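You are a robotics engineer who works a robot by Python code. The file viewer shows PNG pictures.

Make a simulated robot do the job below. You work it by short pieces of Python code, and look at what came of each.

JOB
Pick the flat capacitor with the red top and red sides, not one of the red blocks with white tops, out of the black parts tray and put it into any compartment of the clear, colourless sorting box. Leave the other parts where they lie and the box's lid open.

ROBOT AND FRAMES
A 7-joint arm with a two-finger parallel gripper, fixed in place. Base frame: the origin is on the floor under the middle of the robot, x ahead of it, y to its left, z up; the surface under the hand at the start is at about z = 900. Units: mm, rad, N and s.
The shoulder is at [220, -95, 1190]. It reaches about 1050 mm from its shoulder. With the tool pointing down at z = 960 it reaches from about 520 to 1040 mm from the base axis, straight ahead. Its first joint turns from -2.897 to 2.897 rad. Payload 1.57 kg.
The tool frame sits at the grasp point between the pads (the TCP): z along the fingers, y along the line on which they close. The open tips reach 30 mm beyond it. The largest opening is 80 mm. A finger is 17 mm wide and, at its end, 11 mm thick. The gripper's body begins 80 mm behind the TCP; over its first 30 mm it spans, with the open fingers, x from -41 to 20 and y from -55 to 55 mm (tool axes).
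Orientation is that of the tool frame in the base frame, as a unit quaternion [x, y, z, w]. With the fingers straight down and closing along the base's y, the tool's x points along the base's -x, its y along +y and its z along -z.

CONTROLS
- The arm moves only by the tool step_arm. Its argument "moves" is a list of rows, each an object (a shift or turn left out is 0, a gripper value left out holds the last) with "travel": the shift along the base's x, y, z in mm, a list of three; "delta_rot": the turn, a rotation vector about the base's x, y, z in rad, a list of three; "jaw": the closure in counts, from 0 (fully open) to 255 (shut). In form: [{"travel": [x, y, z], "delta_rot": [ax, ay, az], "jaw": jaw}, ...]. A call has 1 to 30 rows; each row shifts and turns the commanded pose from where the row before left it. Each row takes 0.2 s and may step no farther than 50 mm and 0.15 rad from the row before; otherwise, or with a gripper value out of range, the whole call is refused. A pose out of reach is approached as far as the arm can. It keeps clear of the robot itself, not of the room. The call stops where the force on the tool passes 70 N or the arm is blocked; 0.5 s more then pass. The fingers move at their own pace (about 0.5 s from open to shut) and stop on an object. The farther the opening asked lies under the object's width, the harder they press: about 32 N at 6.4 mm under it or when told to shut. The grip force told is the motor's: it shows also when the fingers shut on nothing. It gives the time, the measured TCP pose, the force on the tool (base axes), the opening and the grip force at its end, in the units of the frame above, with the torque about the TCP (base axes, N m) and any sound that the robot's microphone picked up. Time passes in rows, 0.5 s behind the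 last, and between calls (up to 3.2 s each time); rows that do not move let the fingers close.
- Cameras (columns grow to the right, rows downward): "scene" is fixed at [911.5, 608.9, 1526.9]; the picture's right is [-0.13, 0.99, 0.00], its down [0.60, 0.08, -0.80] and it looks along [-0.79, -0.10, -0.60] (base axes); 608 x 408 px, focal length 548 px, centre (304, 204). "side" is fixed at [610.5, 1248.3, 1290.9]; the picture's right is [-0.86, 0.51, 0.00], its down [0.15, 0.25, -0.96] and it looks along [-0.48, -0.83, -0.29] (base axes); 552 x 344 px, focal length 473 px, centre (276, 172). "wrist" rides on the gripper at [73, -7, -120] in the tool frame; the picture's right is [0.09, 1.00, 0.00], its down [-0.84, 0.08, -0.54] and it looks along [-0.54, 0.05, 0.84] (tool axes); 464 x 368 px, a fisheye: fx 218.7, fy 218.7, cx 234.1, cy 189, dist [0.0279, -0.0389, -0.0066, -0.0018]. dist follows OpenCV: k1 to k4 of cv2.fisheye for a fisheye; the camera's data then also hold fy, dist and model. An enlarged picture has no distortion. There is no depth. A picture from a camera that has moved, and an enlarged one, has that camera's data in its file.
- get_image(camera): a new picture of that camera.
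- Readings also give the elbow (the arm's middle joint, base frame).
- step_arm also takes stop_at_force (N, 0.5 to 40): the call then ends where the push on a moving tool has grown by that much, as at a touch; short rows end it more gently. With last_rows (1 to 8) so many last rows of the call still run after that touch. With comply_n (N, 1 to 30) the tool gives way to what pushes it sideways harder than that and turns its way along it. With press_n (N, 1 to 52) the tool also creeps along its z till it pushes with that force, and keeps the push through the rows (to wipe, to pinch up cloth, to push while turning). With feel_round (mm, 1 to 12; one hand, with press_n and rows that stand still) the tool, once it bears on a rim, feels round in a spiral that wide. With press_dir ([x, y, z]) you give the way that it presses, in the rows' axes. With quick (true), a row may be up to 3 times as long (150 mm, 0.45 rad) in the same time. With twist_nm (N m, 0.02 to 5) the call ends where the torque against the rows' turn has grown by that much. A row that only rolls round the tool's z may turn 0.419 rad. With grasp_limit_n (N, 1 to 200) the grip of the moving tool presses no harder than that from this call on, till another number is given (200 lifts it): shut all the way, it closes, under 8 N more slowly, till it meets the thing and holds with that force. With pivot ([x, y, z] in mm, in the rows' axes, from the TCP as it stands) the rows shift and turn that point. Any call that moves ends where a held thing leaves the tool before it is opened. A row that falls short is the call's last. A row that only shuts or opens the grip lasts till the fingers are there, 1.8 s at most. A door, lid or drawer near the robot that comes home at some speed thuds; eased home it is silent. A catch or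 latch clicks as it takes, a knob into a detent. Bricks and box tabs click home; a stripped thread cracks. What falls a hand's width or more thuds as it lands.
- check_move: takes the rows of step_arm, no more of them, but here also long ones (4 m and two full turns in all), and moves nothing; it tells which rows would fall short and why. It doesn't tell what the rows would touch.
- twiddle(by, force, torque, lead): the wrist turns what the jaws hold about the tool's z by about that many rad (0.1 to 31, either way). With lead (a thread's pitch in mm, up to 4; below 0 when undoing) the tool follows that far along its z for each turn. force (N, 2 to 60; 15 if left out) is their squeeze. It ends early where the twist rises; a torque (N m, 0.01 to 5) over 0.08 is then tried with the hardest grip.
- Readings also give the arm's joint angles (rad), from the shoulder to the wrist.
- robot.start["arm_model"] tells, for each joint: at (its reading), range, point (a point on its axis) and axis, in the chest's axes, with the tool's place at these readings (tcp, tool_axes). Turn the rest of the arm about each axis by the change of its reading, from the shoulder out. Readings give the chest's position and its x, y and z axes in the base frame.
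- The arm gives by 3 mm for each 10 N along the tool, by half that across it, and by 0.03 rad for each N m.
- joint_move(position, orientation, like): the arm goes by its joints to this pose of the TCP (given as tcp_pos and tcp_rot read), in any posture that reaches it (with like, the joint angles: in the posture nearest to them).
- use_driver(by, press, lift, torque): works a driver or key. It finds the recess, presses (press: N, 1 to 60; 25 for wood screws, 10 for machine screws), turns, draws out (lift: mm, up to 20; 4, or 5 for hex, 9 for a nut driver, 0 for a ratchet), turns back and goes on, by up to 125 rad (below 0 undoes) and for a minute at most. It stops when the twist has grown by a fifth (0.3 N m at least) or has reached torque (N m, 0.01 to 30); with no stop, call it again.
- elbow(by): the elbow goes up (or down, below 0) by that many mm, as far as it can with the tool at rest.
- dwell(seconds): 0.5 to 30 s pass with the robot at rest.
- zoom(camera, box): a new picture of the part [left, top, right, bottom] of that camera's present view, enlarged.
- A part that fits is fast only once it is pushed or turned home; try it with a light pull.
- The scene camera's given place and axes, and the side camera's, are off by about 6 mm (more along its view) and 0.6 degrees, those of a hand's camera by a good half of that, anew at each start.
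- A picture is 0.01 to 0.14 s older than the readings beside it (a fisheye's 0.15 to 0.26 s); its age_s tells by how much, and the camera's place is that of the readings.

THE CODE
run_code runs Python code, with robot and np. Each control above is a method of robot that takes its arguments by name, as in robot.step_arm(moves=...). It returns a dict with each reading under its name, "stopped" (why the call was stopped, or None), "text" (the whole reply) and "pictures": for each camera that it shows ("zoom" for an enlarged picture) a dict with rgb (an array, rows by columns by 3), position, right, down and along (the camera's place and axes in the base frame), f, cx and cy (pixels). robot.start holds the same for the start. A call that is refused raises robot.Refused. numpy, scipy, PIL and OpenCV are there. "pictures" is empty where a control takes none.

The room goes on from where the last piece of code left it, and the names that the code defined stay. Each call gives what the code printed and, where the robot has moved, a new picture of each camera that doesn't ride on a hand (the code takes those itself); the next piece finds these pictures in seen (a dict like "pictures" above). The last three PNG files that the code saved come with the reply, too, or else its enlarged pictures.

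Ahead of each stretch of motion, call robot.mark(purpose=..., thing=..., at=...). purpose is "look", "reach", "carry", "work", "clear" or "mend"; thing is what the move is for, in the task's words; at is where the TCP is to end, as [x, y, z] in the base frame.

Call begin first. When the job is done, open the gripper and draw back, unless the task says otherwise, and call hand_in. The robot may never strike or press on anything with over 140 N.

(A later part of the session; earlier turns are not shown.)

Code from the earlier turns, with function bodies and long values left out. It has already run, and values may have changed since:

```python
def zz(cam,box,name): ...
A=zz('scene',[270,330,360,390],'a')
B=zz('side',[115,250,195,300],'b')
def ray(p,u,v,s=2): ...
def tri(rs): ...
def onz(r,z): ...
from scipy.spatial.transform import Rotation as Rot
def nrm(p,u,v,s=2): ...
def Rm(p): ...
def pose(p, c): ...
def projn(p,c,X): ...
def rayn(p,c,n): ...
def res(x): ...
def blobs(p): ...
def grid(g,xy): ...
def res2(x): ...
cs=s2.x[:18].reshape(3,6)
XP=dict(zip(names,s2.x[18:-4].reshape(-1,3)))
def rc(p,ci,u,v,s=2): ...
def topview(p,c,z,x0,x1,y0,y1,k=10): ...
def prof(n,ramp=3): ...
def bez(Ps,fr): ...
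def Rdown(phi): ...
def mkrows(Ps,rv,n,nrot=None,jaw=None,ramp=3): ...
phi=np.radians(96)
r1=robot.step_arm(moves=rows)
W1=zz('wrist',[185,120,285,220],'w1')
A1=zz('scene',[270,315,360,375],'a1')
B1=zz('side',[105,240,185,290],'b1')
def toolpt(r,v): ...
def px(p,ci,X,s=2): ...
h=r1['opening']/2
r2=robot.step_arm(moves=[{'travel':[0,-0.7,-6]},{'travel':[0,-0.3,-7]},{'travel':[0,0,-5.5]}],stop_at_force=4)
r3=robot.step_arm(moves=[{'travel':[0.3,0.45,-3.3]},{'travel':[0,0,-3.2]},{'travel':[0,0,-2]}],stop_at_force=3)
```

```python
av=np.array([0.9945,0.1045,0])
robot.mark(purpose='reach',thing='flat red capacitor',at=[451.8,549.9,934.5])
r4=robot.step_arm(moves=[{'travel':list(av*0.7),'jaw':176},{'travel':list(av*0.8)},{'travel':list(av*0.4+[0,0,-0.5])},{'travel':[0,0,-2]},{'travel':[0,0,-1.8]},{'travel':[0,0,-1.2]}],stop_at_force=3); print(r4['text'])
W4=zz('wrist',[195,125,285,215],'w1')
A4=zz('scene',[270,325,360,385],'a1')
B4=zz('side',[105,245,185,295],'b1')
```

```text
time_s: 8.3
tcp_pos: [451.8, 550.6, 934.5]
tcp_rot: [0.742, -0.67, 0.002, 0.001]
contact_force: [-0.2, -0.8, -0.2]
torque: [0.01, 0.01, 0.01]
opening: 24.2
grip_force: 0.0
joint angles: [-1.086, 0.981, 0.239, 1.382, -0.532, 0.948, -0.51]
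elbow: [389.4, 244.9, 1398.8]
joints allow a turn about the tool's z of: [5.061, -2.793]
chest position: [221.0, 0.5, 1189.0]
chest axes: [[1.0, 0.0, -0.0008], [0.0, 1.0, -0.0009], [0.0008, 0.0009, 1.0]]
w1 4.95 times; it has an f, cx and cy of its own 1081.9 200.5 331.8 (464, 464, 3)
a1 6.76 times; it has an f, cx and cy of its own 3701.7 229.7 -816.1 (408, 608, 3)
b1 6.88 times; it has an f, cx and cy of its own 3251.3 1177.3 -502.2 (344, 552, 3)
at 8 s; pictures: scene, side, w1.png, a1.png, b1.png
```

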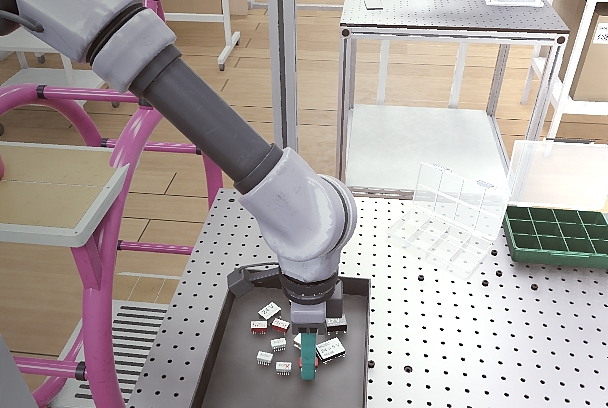

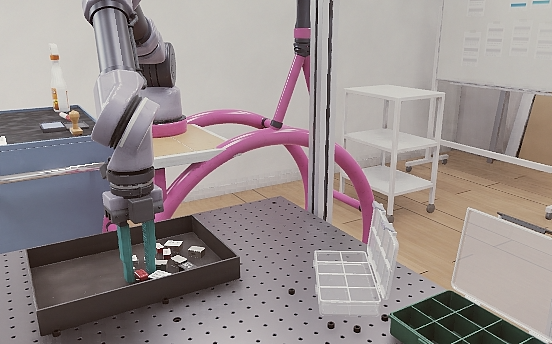

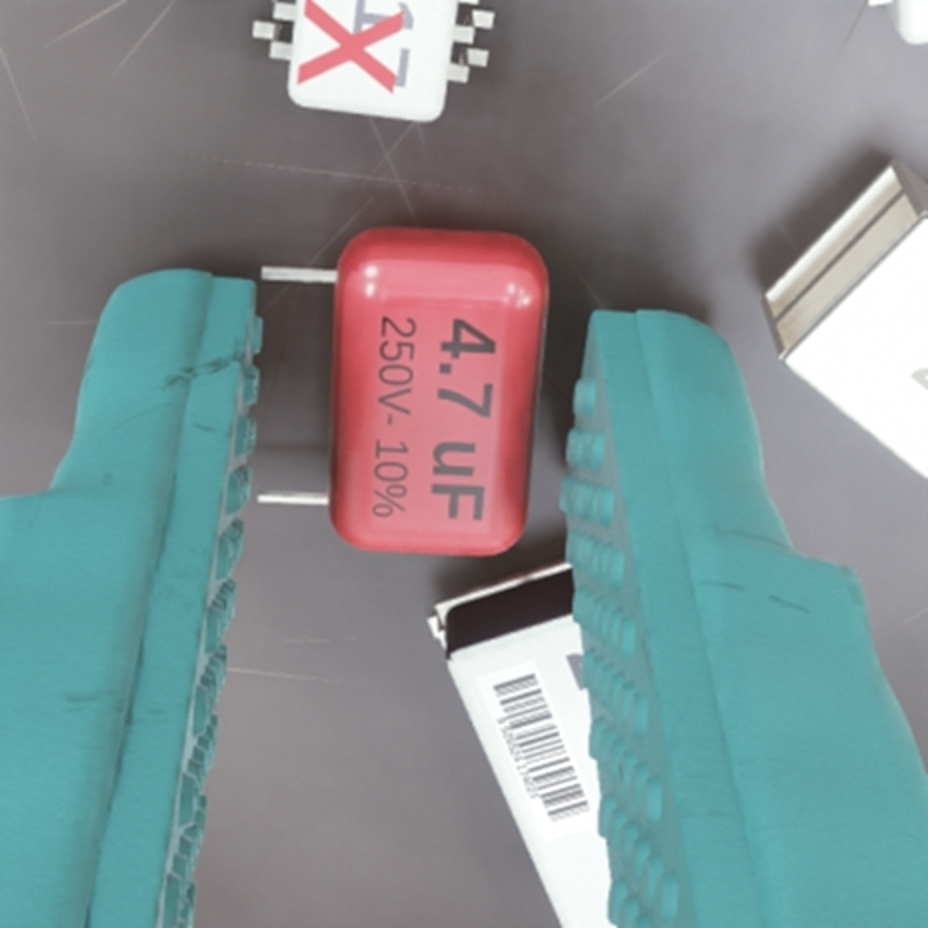

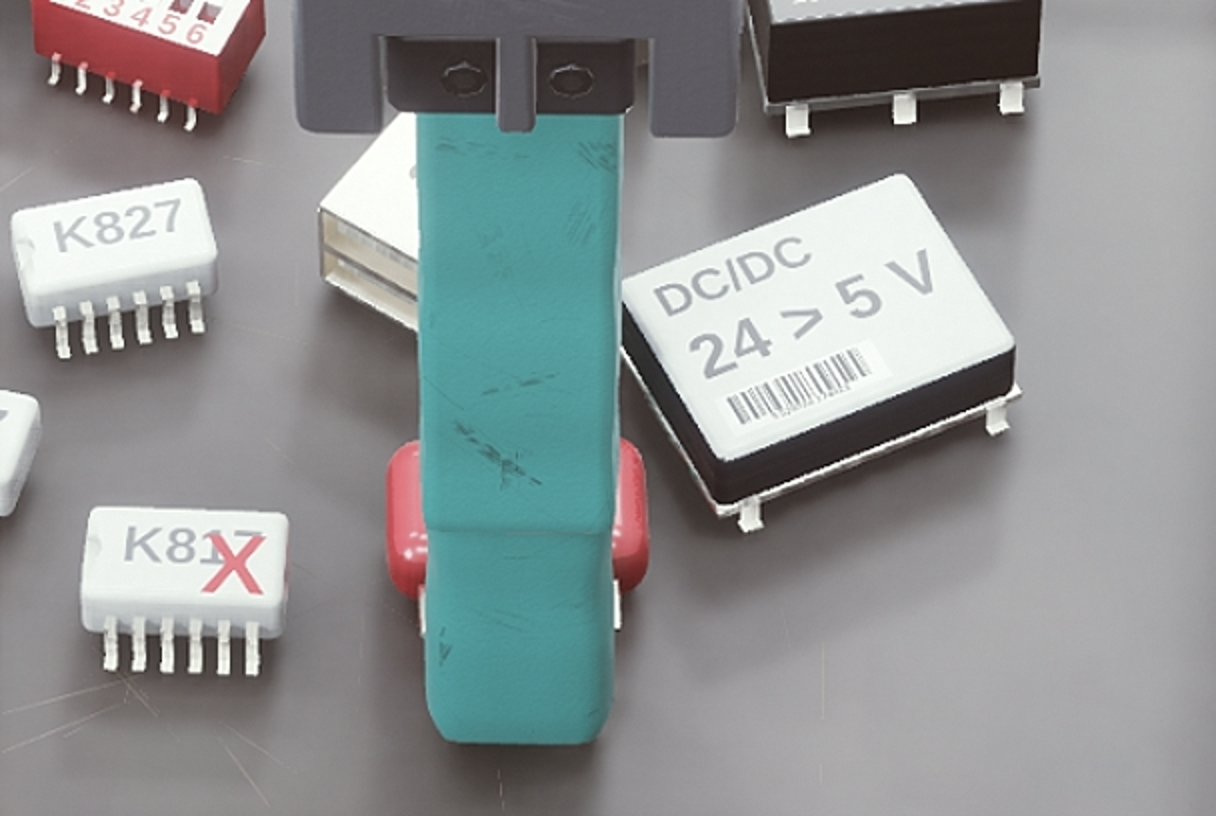

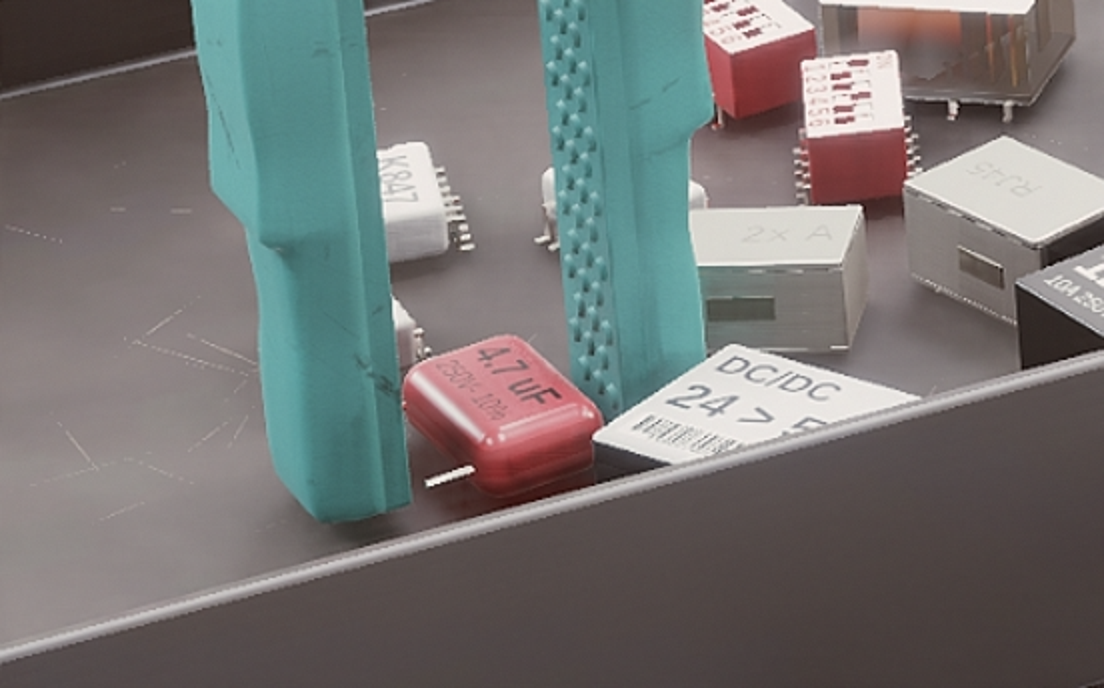

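```python
r5=robot.step_arm(moves=[{'jaw':255}],grasp_limit_n=7); print(r5['text'])
W5=zz('wrist',[195,125,285,215],'w1')
A5=zz('scene',[270,325,360,385],'a1')
B5=zz('side',[105,245,185,295],'b1')
```

```text
time_s: 9.1
tcp_pos: [451.6, 550.9, 934.0]
tcp_rot: [0.742, -0.67, 0.002, 0.001]
contact_force: [0.0, 0.0, -0.2]
mean force: [-0.34, -0.39, 0.32]
torque: [0.03, -0.02, -0.03]
opening: 20.7
grip_force: 7.6
joint angles: [-1.086, 0.984, 0.239, 1.377, -0.532, 0.951, -0.511]
elbow: [389.6, 247.6, 1401.1]
joints allow a turn about the tool's z of: [5.061, -2.793]
chest position: [221.0, 0.5, 1189.0]
chest axes: [[1.0, 0.0, -0.0008], [0.0, 1.0, -0.0009], [0.0008, 0.0009, 1.0]]
w1 4.95 times; it has an f, cx and cy of its own 1081.9 200.5 331.8 (464, 464, 3)
a1 6.76 times; it has an f, cx and cy of its own 3701.7 229.7 -816.1 (408, 608, 3)
b1 6.88 times; it has an f, cx and cy of its own 3251.3 1177.3 -502.2 (344, 552, 3)
at 9 s; pictures: scene, side, w1.png, a1.png, b1.png
```

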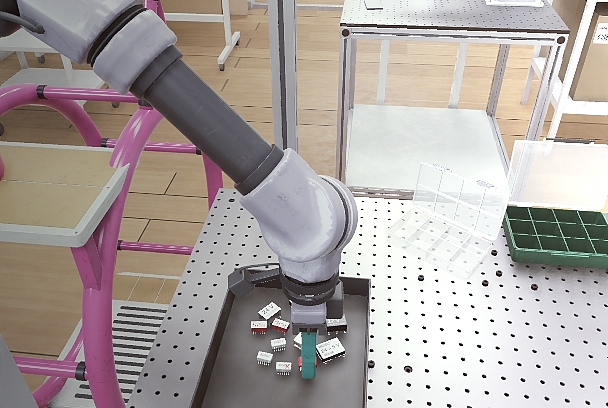

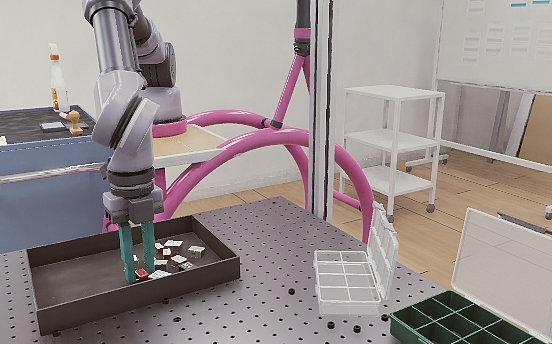

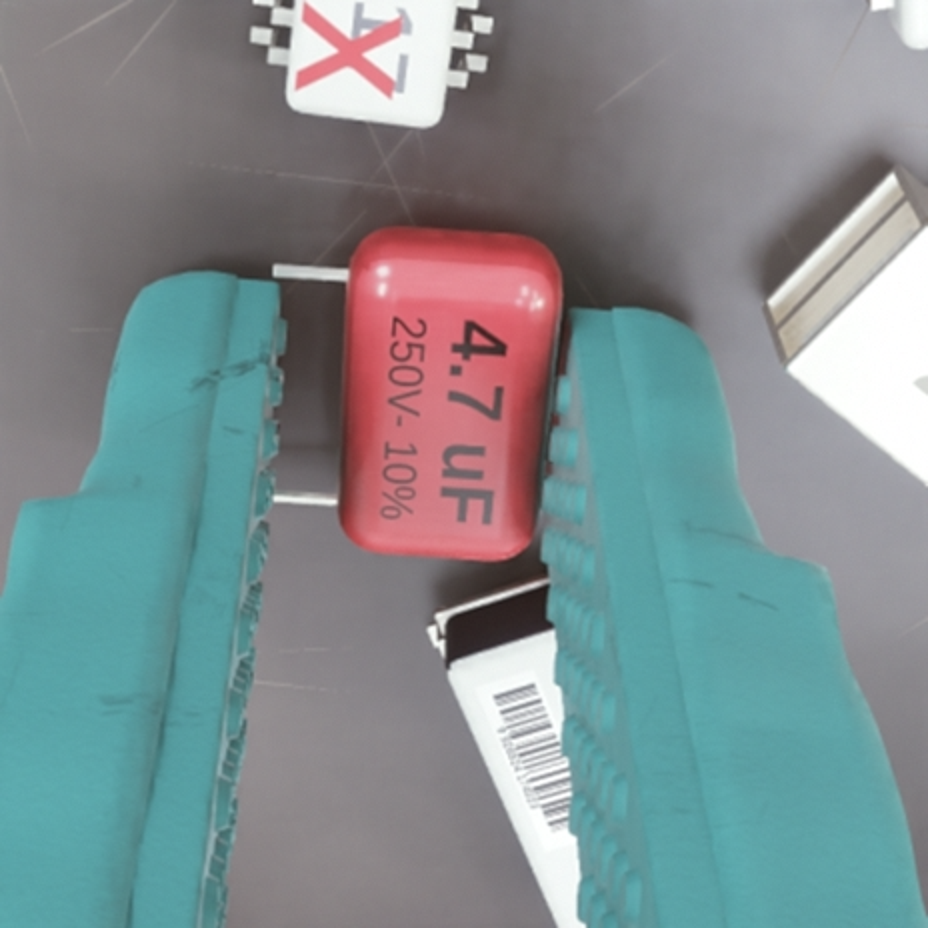

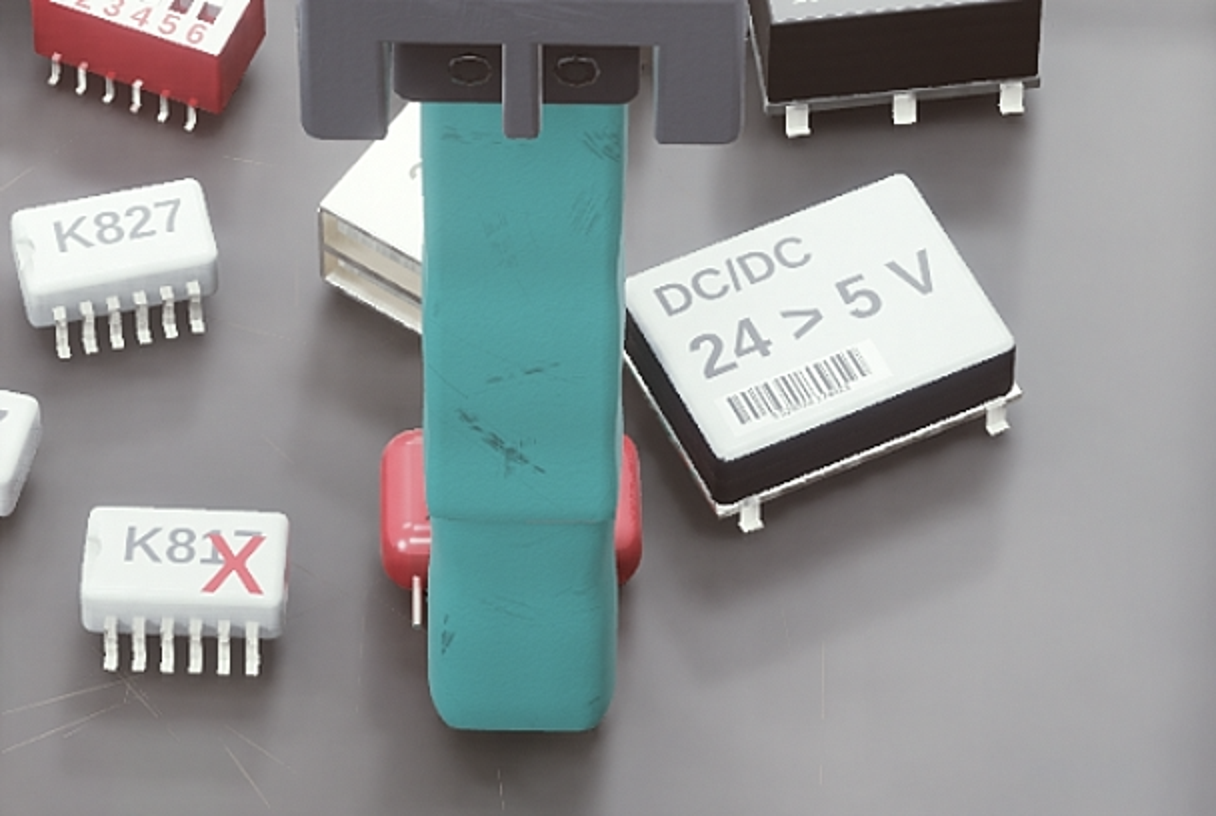

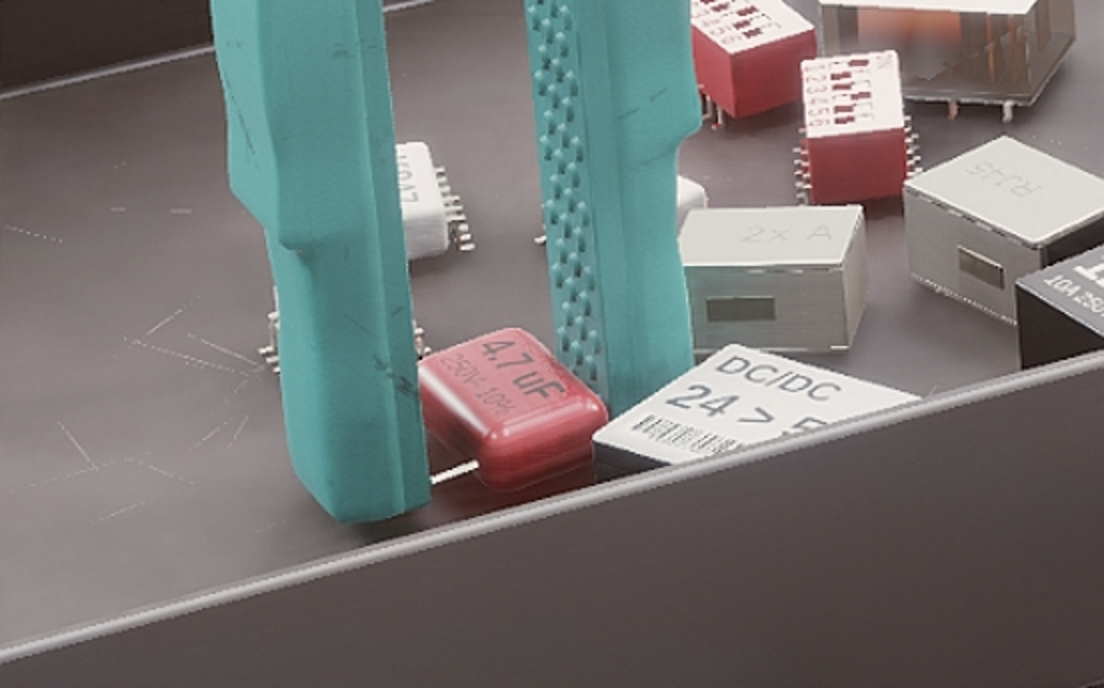

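```python
cc=(XP['c1']+XP['c2']+XP['f1']+XP['f2'])/4; cc2=(XP['c3']+XP['c2']+XP['f3']+XP['f2'])/4; print(cc,cc2)
robot.mark(purpose='carry',thing='flat red capacitor to the clear sorting box',at=[float(cc2[0]),float(cc2[1]),956.0])
r6=robot.step_arm(moves=[{'travel':[0,0,3]},{'travel':[0,0,6]},{'travel':[0,0,7]}]); print(r6['text'])
W6=zz('wrist',[195,125,285,215],'w1')
A6=zz('scene',[270,325,360,385],'a1')
B6=zz('side',[105,245,185,295],'b1')
```

```text
[190.8 711.4 924.9] [211.6 744.3 924.9]
time_s: 10.1
tcp_pos: [451.9, 548.9, 951.1]
tcp_rot: [0.742, -0.67, 0.002, 0.001]
contact_force: [0.1, 0.5, -0.3]
torque: [-0.04, -0.02, 0.04]
opening: 20.7
grip_force: 7.5
joint angles: [-1.084, 0.96, 0.243, 1.379, -0.534, 0.979, -0.524]
elbow: [389.0, 244.0, 1408.4]
joints allow a turn about the tool's z of: [5.236, -2.793]
chest position: [221.0, 0.5, 1189.0]
chest axes: [[1.0, 0.0, -0.0008], [0.0, 1.0, -0.0009], [0.0008, 0.0009, 1.0]]
w1 4.95 times; it has an f, cx and cy of its own 1081.9 200.5 331.8 (464, 464, 3)
a1 6.76 times; it has an f, cx and cy of its own 3701.7 229.7 -816.1 (408, 608, 3)
b1 6.88 times; it has an f, cx and cy of its own 3251.3 1177.3 -502.2 (344, 552, 3)
at 10 s; pictures: scene, side, w1.png, a1.png, b1.png
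```

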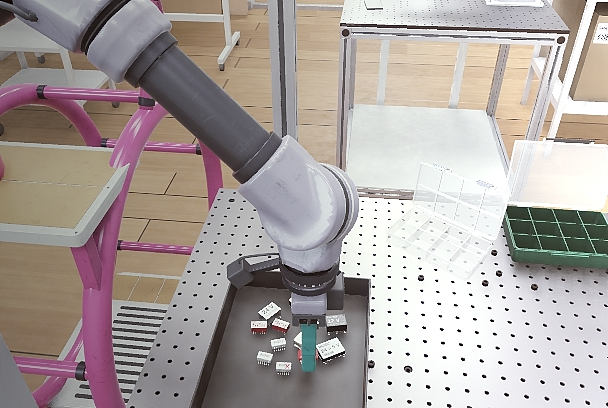

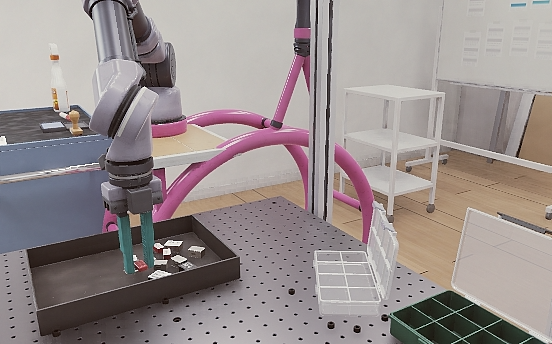

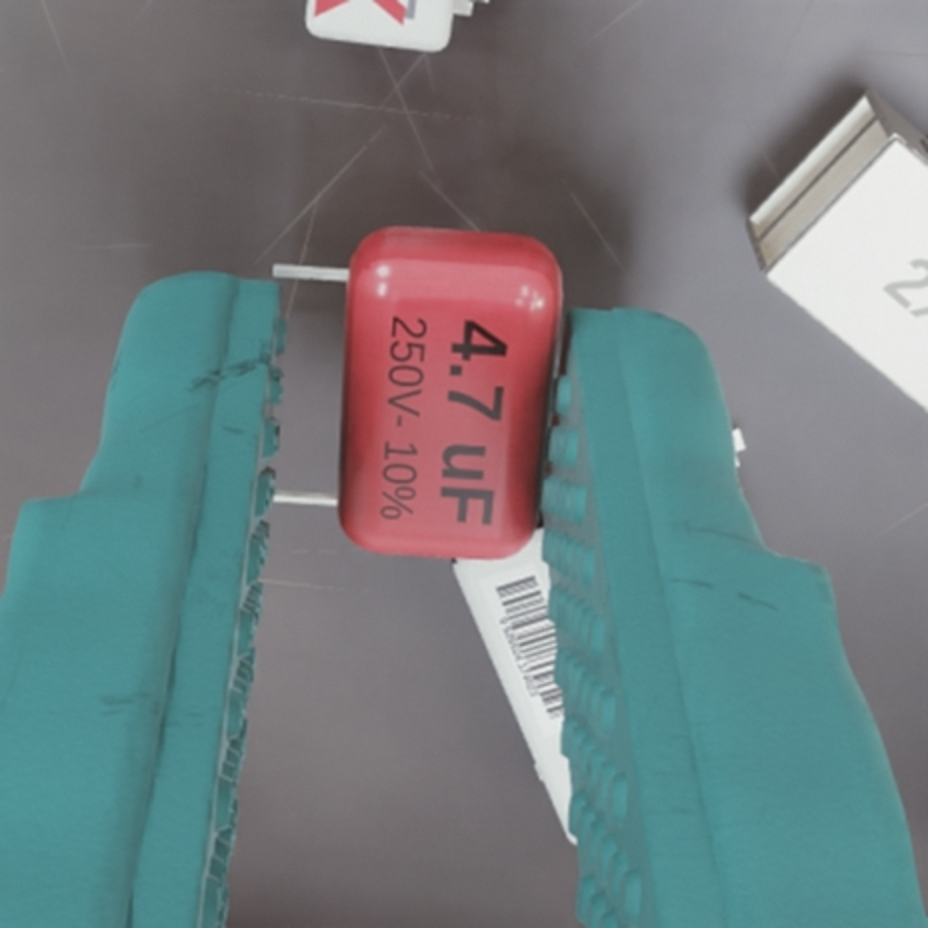

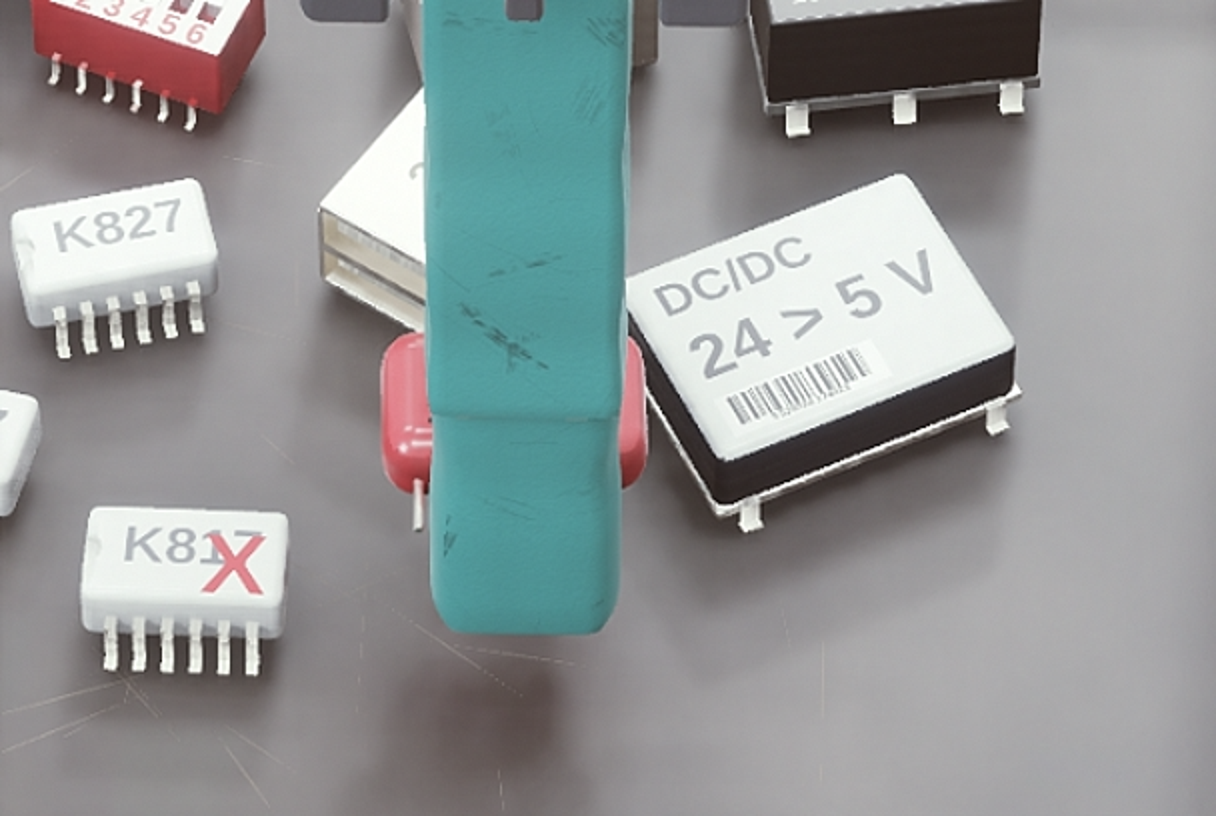

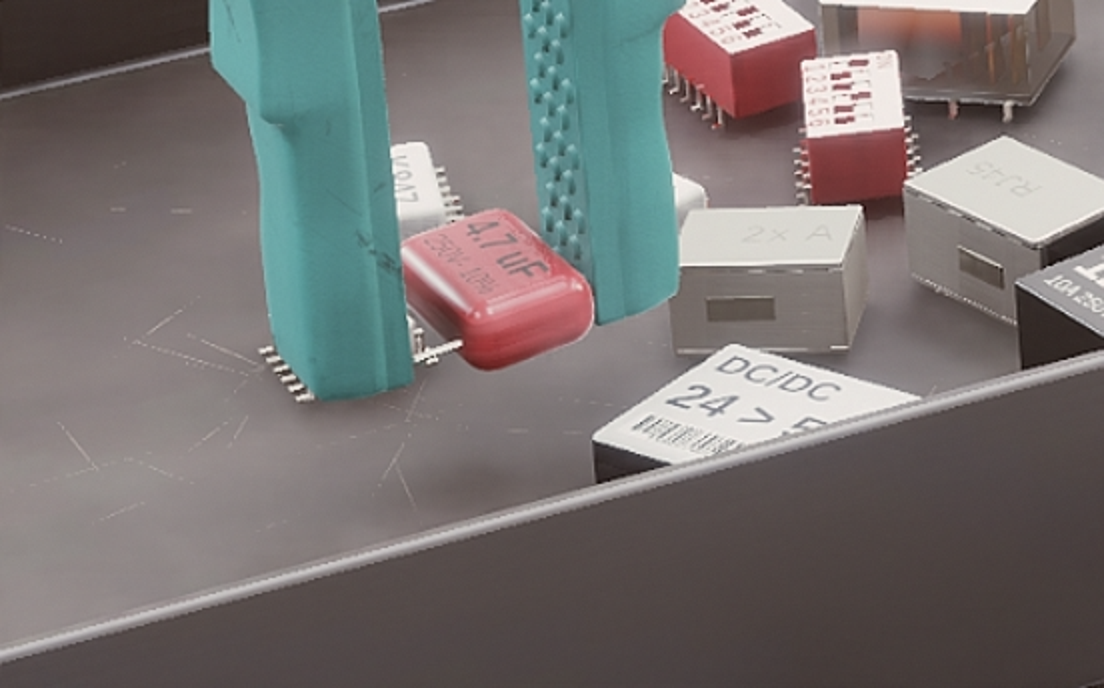

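```python
S0=robot.start['pictures']
print('tray corner',tri([rc(S0['scene'],0,370,279,1),rc(S0['side'],1,239,258,1)]))
u=XP['c4']-XP['c0']; u[2]=0; u/=np.linalg.norm(u); wv=np.array([u[1],-u[0],0])
phi2=np.arctan2(u[1],u[0]); print(np.degrees(phi2))
st=np.array([451.8,549.9,950.5]); tg=cc2+1.2*u; tg[2]=968
rows=mkrows([st,[448,553,1025],[tg[0]+5,tg[1]-4,1040],tg],[0,0,phi2-phi],14,13)
ck=robot.check_move(moves=rows)['text']; print(ck)
if 'every row is in reach' in ck:
    r7=robot.step_arm(moves=rows); print(r7['text'])
    W7=zz('wrist',[175,95,305,225],'w1')
    A7=zz('scene',[400,210,505,280],'a1')
    B7=zz('side',[295,250,395,312],'b1')
```

```text
tray corner (array([310.8, 626.5, 937.3]), [0.7, 0.7])
57.47416286244161
would fall short: row 12, 13 (row 12: the arm is stretched; short by 14.0 mm and 0.017 rad; no clear posture reaches the last pose from here; it does with the tool turned by [0.506, 0.105, 0.0] rad about the base axes)
at 10 s; pictures: scene, side
```

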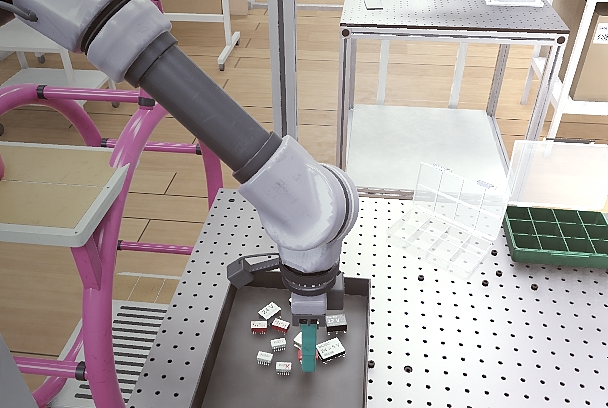

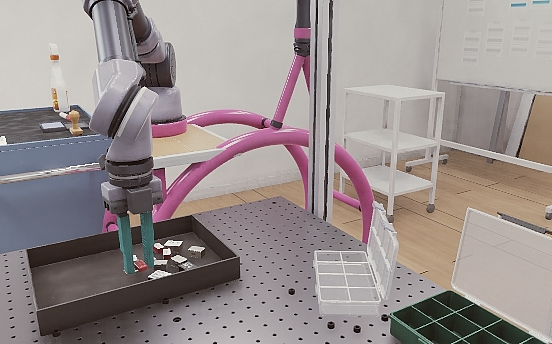

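```python
cc0=(XP['c0']+XP['c1'])/2+(XP['f1']-XP['c1'])/2
for c in (cc0,cc):
    tg=c+1.2*u; tg[2]=968
    rows=mkrows([st,[448,553,1025],[tg[0]+5,tg[1]-3,1040],tg],[0,0,phi2-phi],14,13)
    print(tg,robot.check_move(moves=rows+[{'travel':[0,0,-14]},{'travel':[0,10,0]},{'travel':[30,-60,110]}])['text'])
print('post',tri([rc(S0['scene'],0,287,150,1),rc(S0['side'],1,320,190,1)]))
```

```text
[171.3 680.6 968. ] every row is in reach
[191.4 712.4 968. ] every row is in reach
post (array([ 22. , 456.8, 962.5]), [14.1, 14.1])
at 10 s; pictures: scene, side
```

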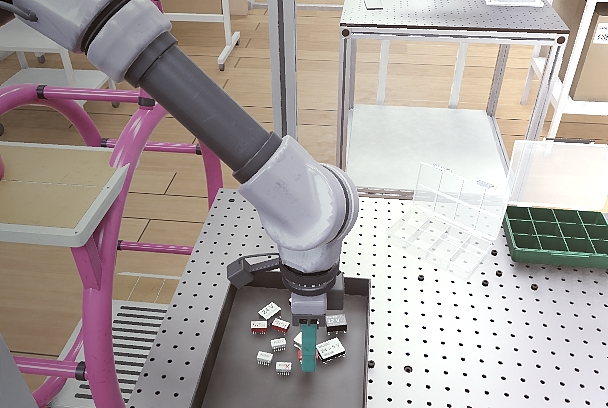

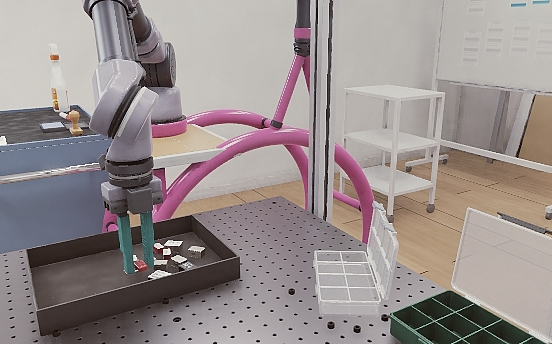

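```python
tg=cc0+1.2*u; tg[2]=968
rows=mkrows([st,[448,552,1025],[tg[0]+5,tg[1]-3,1040],tg],[0,0,phi2-phi],14,13)
robot.mark(purpose='carry',thing='flat red capacitor to the clear sorting box',at=[float(tg[0]),float(tg[1]),956.0])
r7=robot.step_arm(moves=rows); print(r7['text'])
W7=zz('wrist',[175,95,305,225],'w1')
A7=zz('scene',[375,195,480,265],'a1')
B7=zz('side',[290,225,380,281],'b1')
```

```text
time_s: 13.2
tcp_pos: [168.5, 680.9, 967.3]
tcp_rot: [-0.48, 0.877, 0.001, 0.002]
contact_force: [-0.7, -0.4, -0.3]
torque: [-0.01, 0.0, 0.01]
opening: 20.7
grip_force: 7.7
joint angles: [-1.6, 1.15, 0.091, 0.888, -0.461, 1.302, 0.316]
elbow: [204.7, 318.4, 1329.5]
joints allow a turn about the tool's z of: [3.316, -3.491]
chest position: [220.7, 0.9, 1189.1]
chest axes: [[1.0, 0.0001, -0.0006], [-0.0001, 1.0, -0.0012], [0.0006, 0.0012, 1.0]]
w1 3.25 times; it has an f, cx and cy of its own 711.7 209.4 339.3 (464, 464, 3)
a1 5.79 times; it has an f, cx and cy of its own 3172.9 -411.1 53.4 (408, 608, 3)
b1 6.13 times; it has an f, cx and cy of its own 2898.4 -85.9 -324.8 (344, 552, 3)
at 13 s; pictures: scene, side, w1.png, a1.png, b1.png
```

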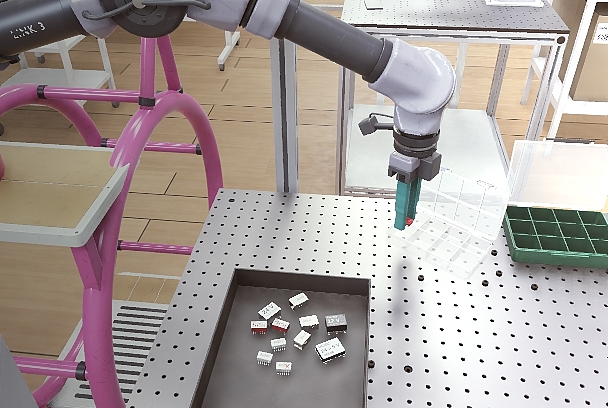

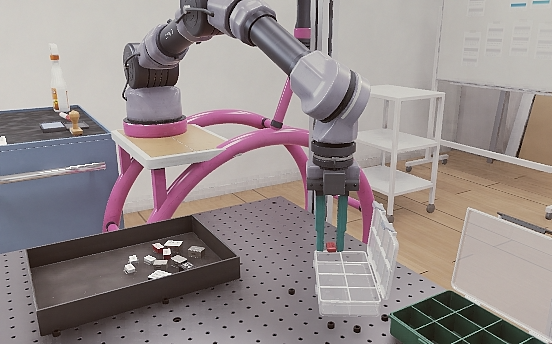

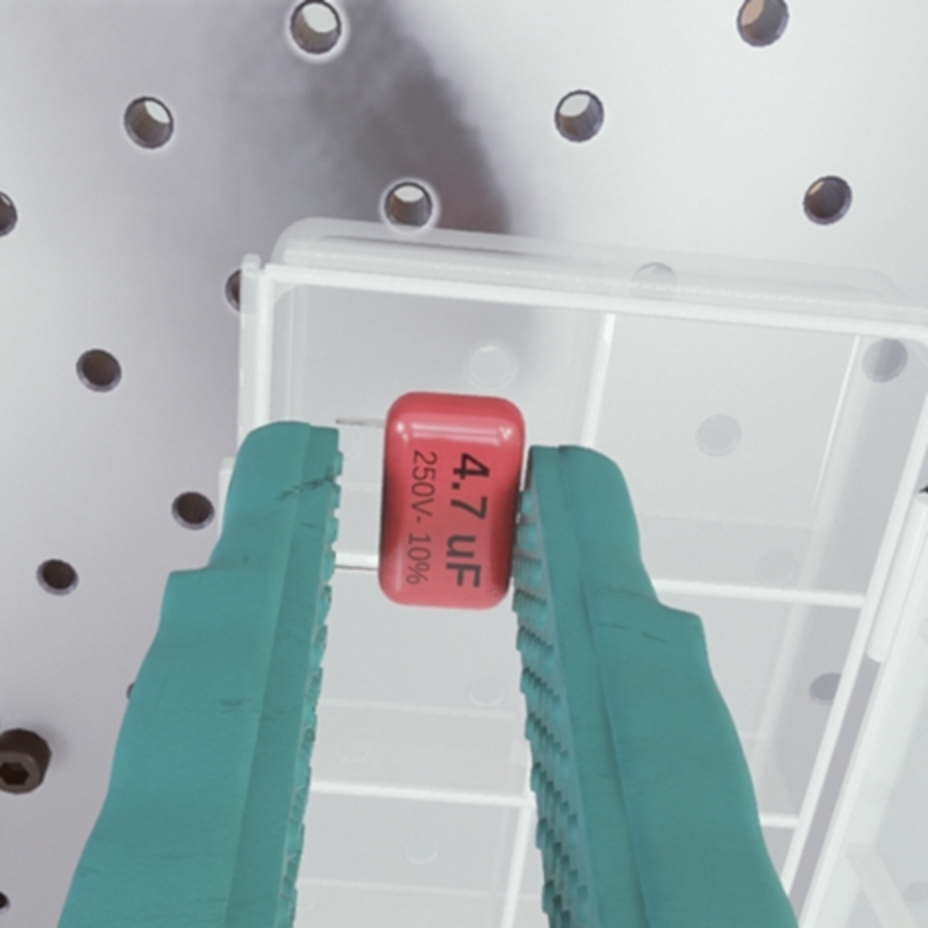

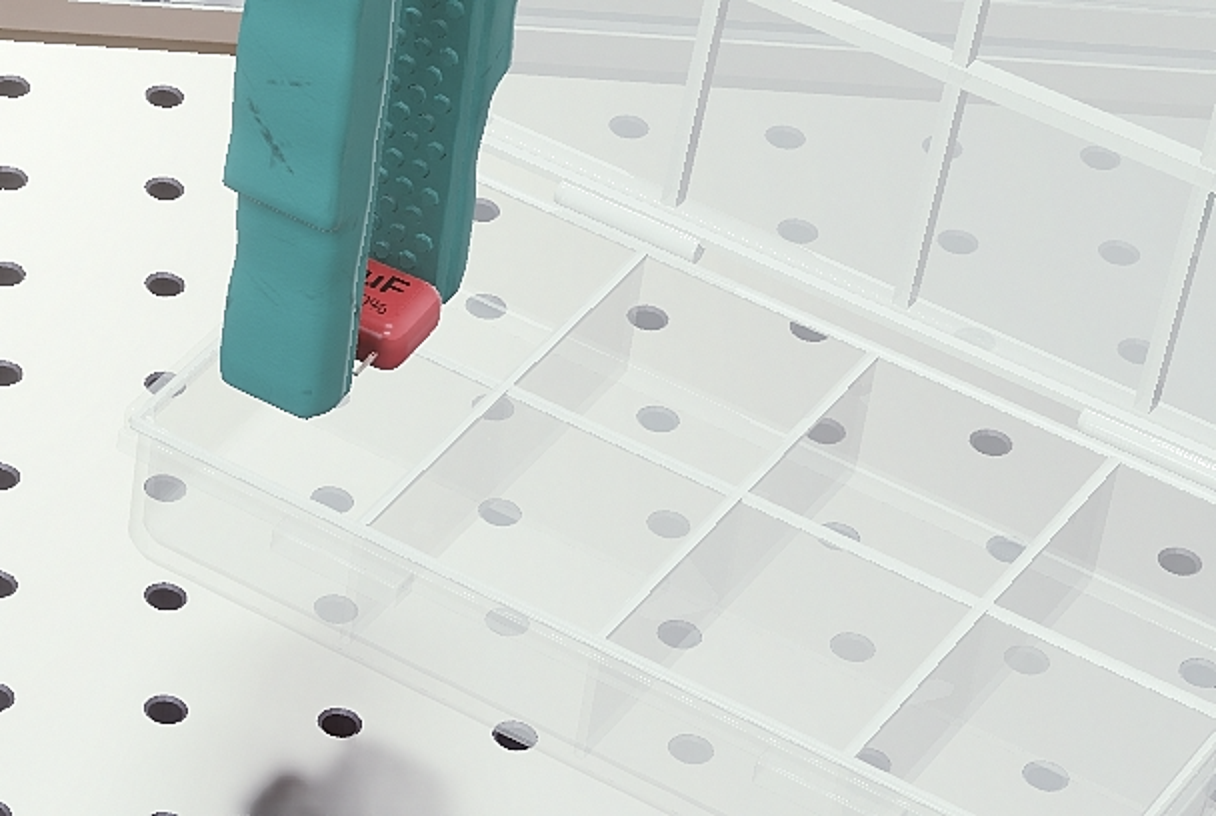

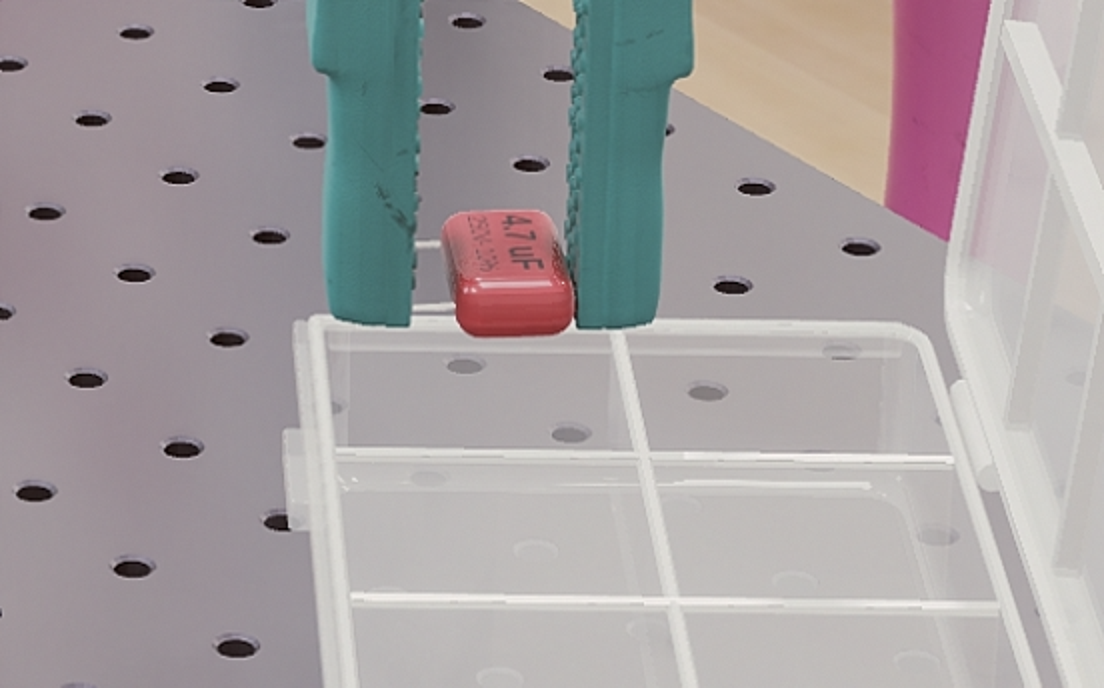

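```python
def uw(X): d=X-cc0; return np.array([d@u,d@wv,X[2]])
c1n=tri([rc(A7,0,505,390),rc(B7,1,644,458)]); f1n=tri([rc(A7,0,367,523),rc(B7,1,336,454)])
print('c1',uw(c1n[0]),c1n[1],'f1',uw(f1n[0]),f1n[1])
ld=tri([rc(A7,0,373,355),rc(B7,1,456,305)]); print('lead root',uw(ld[0]),ld[1])
ft=tri([rc(A7,0,349,396),rc(B7,1,410,326)]); print('front tip corner',uw(ft[0]),ft[1])
for n,uv in (('c0',(611,314)),('corner',(276,284)),('div1',(355,558)),('div1b',(700,592)),('b1',(864,601))): print(n,uw(onz(rc(W7,2,*uv),925)))
zl=ld[0][2]
for n,uv in (('lead1 tip',(337,420)),('lead2 root',(379,568)),('back',(520,490))): print(n,uw(onz(rc(W7,2,*uv),zl)))
print('tcp',uw(np.array(r7['tcp_pos'])))
```

```text
c1 [ 18.6 -20.4 924.5] [0.5, 0.5] f1 [ 19.4  20.3 925.4] [0.0, 0.0]
lead root [  8.8   4.3 941.8] [0.5, 0.5]
front tip corner [  9.   10.5 938.5] [0.7, 0.7]
c0 [-21.1 -20.8 925. ]
corner [-21.   19.3 925. ]
div1 [ 14.7   7.5 925. ]
div1b [ 15.6 -38.9 925. ]
b1 [ 14.9 -61.2 925. ]
lead1 tip [-11.7  10.6 941.8]
lead2 root [  6.7   4.5 941.8]
back [ -5.  -11.  941.8]
tcp [ -0.1  -2.5 967.3]
at 13 s; pictures: none, as the robot has not moved
```

```python
r8=robot.step_arm(moves=[{'travel':list(wv*0.5+[0,0,-4.8])},{'travel':[0,0,-4.8]},{'travel':[0,0,-2.4]}],stop_at_force=3); print(r8['text'])
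if r8['stopped'] is None and abs(r8['opening']-20.7)<1:
    robot.mark(purpose='clear',thing='flat red capacitor in the clear sorting box',at=[200.0,620.0,1080.0])
    r9=robot.step_arm(moves=[{'jaw':155}]); print(r9['text'])
W8=zz('wrist',[175,95,305,225],'w1')
A8=zz('scene',[375,195,480,265],'a1')
B8=zz('side',[290,225,380,281],'b1')
```

```text
time_s: 14.1
tcp_pos: [170.1, 679.4, 955.1]
tcp_rot: [-0.48, 0.877, 0.001, 0.002]
contact_force: [0.6, -0.7, 0.1]
torque: [0.0, 0.0, 0.0]
opening: 20.7
grip_force: 7.5
joint angles: [-1.599, 1.162, 0.093, 0.894, -0.456, 1.278, 0.323]
elbow: [205.3, 320.7, 1326.2]
joints allow a turn about the tool's z of: [3.316, -3.491]
chest position: [220.7, 0.8, 1189.1]
chest axes: [[1.0, 0.0, -0.0006], [0.0, 1.0, -0.0012], [0.0006, 0.0012, 1.0]]
time_s: 14.9
tcp_pos: [172.0, 679.4, 956.9]
tcp_rot: [-0.48, 0.877, 0.0, 0.001]
contact_force: [1.0, 0.6, -0.7]
mean force: [-0.24, 0.13, 0.43]
torque: [0.0, 0.01, -0.04]
opening: 31.3
grip_force: 0.1
joint angles: [-1.597, 1.164, 0.093, 0.892, -0.456, 1.281, 0.321]
elbow: [203.0, 317.2, 1325.4]
joints allow a turn about the tool's z of: [3.316, -3.491]
chest position: [220.7, 0.8, 1189.1]
chest axes: [[1.0, 0.0, -0.0006], [0.0, 1.0, -0.0012], [0.0006, 0.0012, 1.0]]
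w1 3.25 times; it has an f, cx and cy of its own 711.7 209.4 339.3 (464, 464, 3)
a1 5.79 times; it has an f, cx and cy of its own 3172.9 -411.1 53.4 (408, 608, 3)
b1 6.13 times; it has an f, cx and cy of its own 2898.4 -85.9 -324.8 (344, 552, 3)
at 15 s; pictures: scene, side, w1.png, a1.png, b1.png
```

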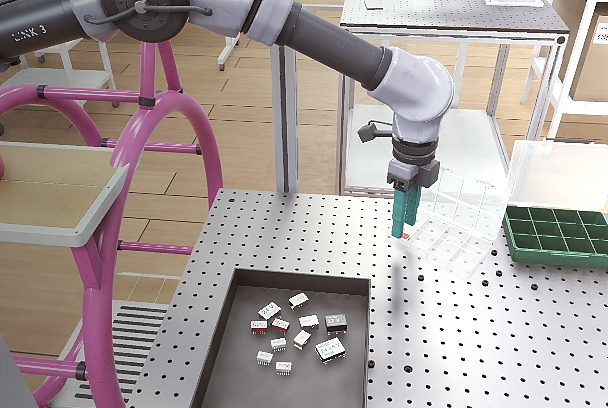

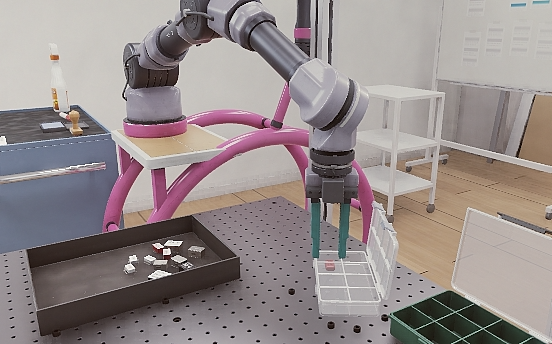

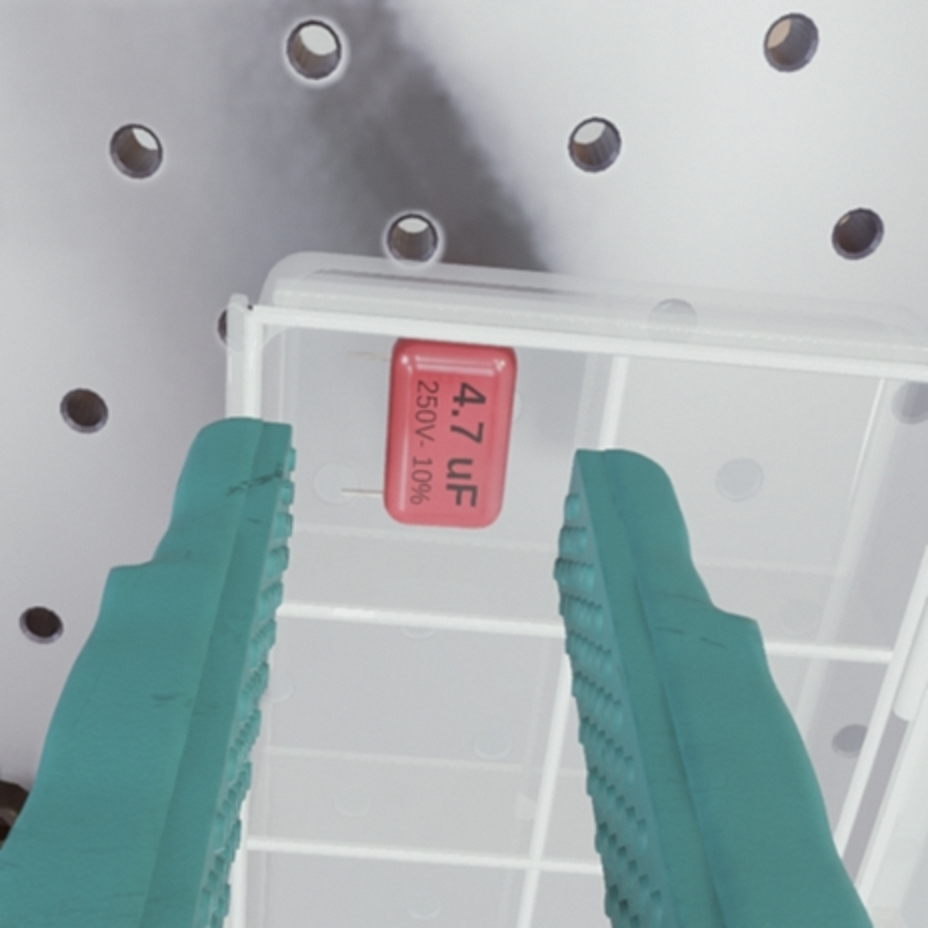

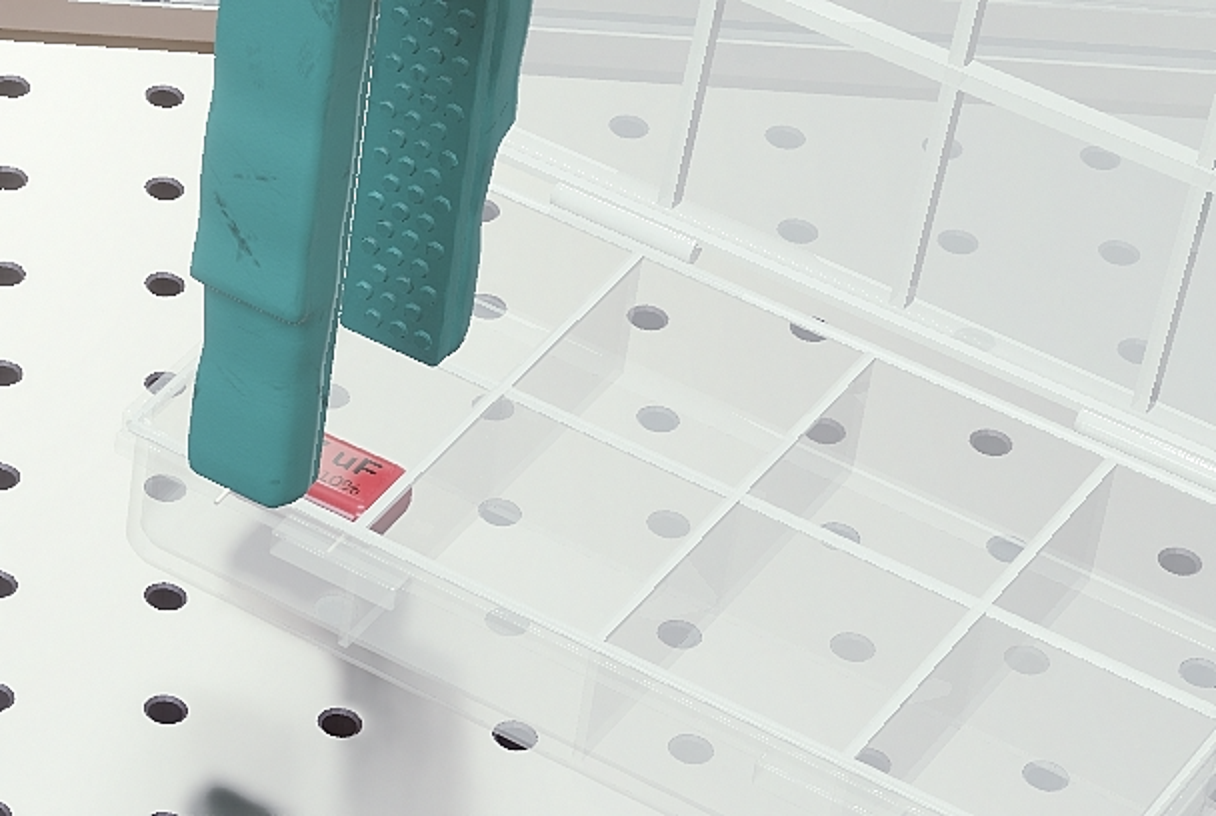

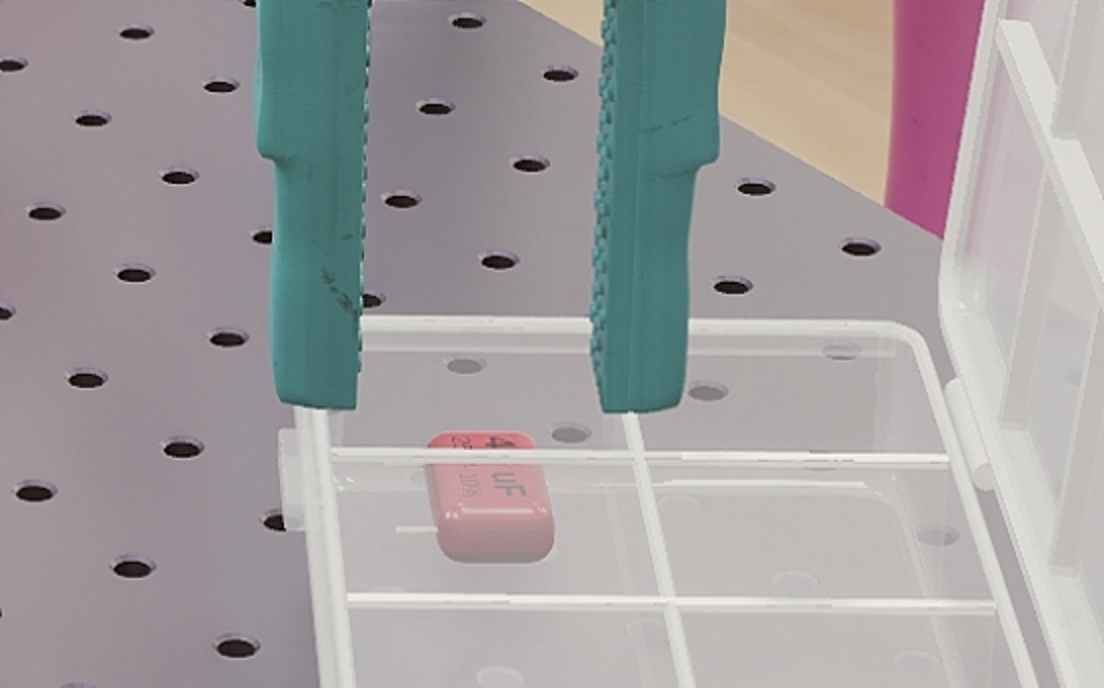

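```python
s0=np.array([171.5,680.3,956])
rows=mkrows([s0,s0+[0,0,55],[185,655,1050],[200,620,1080]],[0,0,0],7,jaw=lambda i:[155,155,110,55,0,0,0][i])
r10=robot.step_arm(moves=rows); print(r10['text'])
A9=zz('scene',[240,280,360,390],'a1')
D9=zz('scene',[365,155,545,290],'d')
E9=zz('side',[280,195,440,325],'e')
```

```text
time_s: 16.7
tcp_pos: [201.1, 619.1, 1080.7]
tcp_rot: [-0.48, 0.877, -0.001, 0.0]
contact_force: [0.7, -0.1, -0.1]
torque: [0.0, -0.04, 0.02]
opening: 80.2
grip_force: 0.0
joint angles: [-1.546, 0.85, 0.101, 1.197, -0.449, 1.295, 0.288]
elbow: [223.8, 256.1, 1449.5]
joints allow a turn about the tool's z of: [4.189, -3.491]
chest position: [220.7, 0.6, 1189.1]
chest axes: [[1.0, 0.0001, -0.0006], [-0.0001, 1.0, -0.001], [0.0006, 0.001, 1.0]]
a1 3.71 times; it has an f, cx and cy of its own 2032.4 318.8 -281.9 (408, 608, 3)
d 3.02 times; it has an f, cx and cy of its own 1656.0 -152.4 148.1 (408, 608, 3)
e 2.65 times; it has an f, cx and cy of its own 1250.5 53.7 -60.9 (344, 552, 3)
at 17 s; pictures: scene, side, a1.png, d.png, e.png
```

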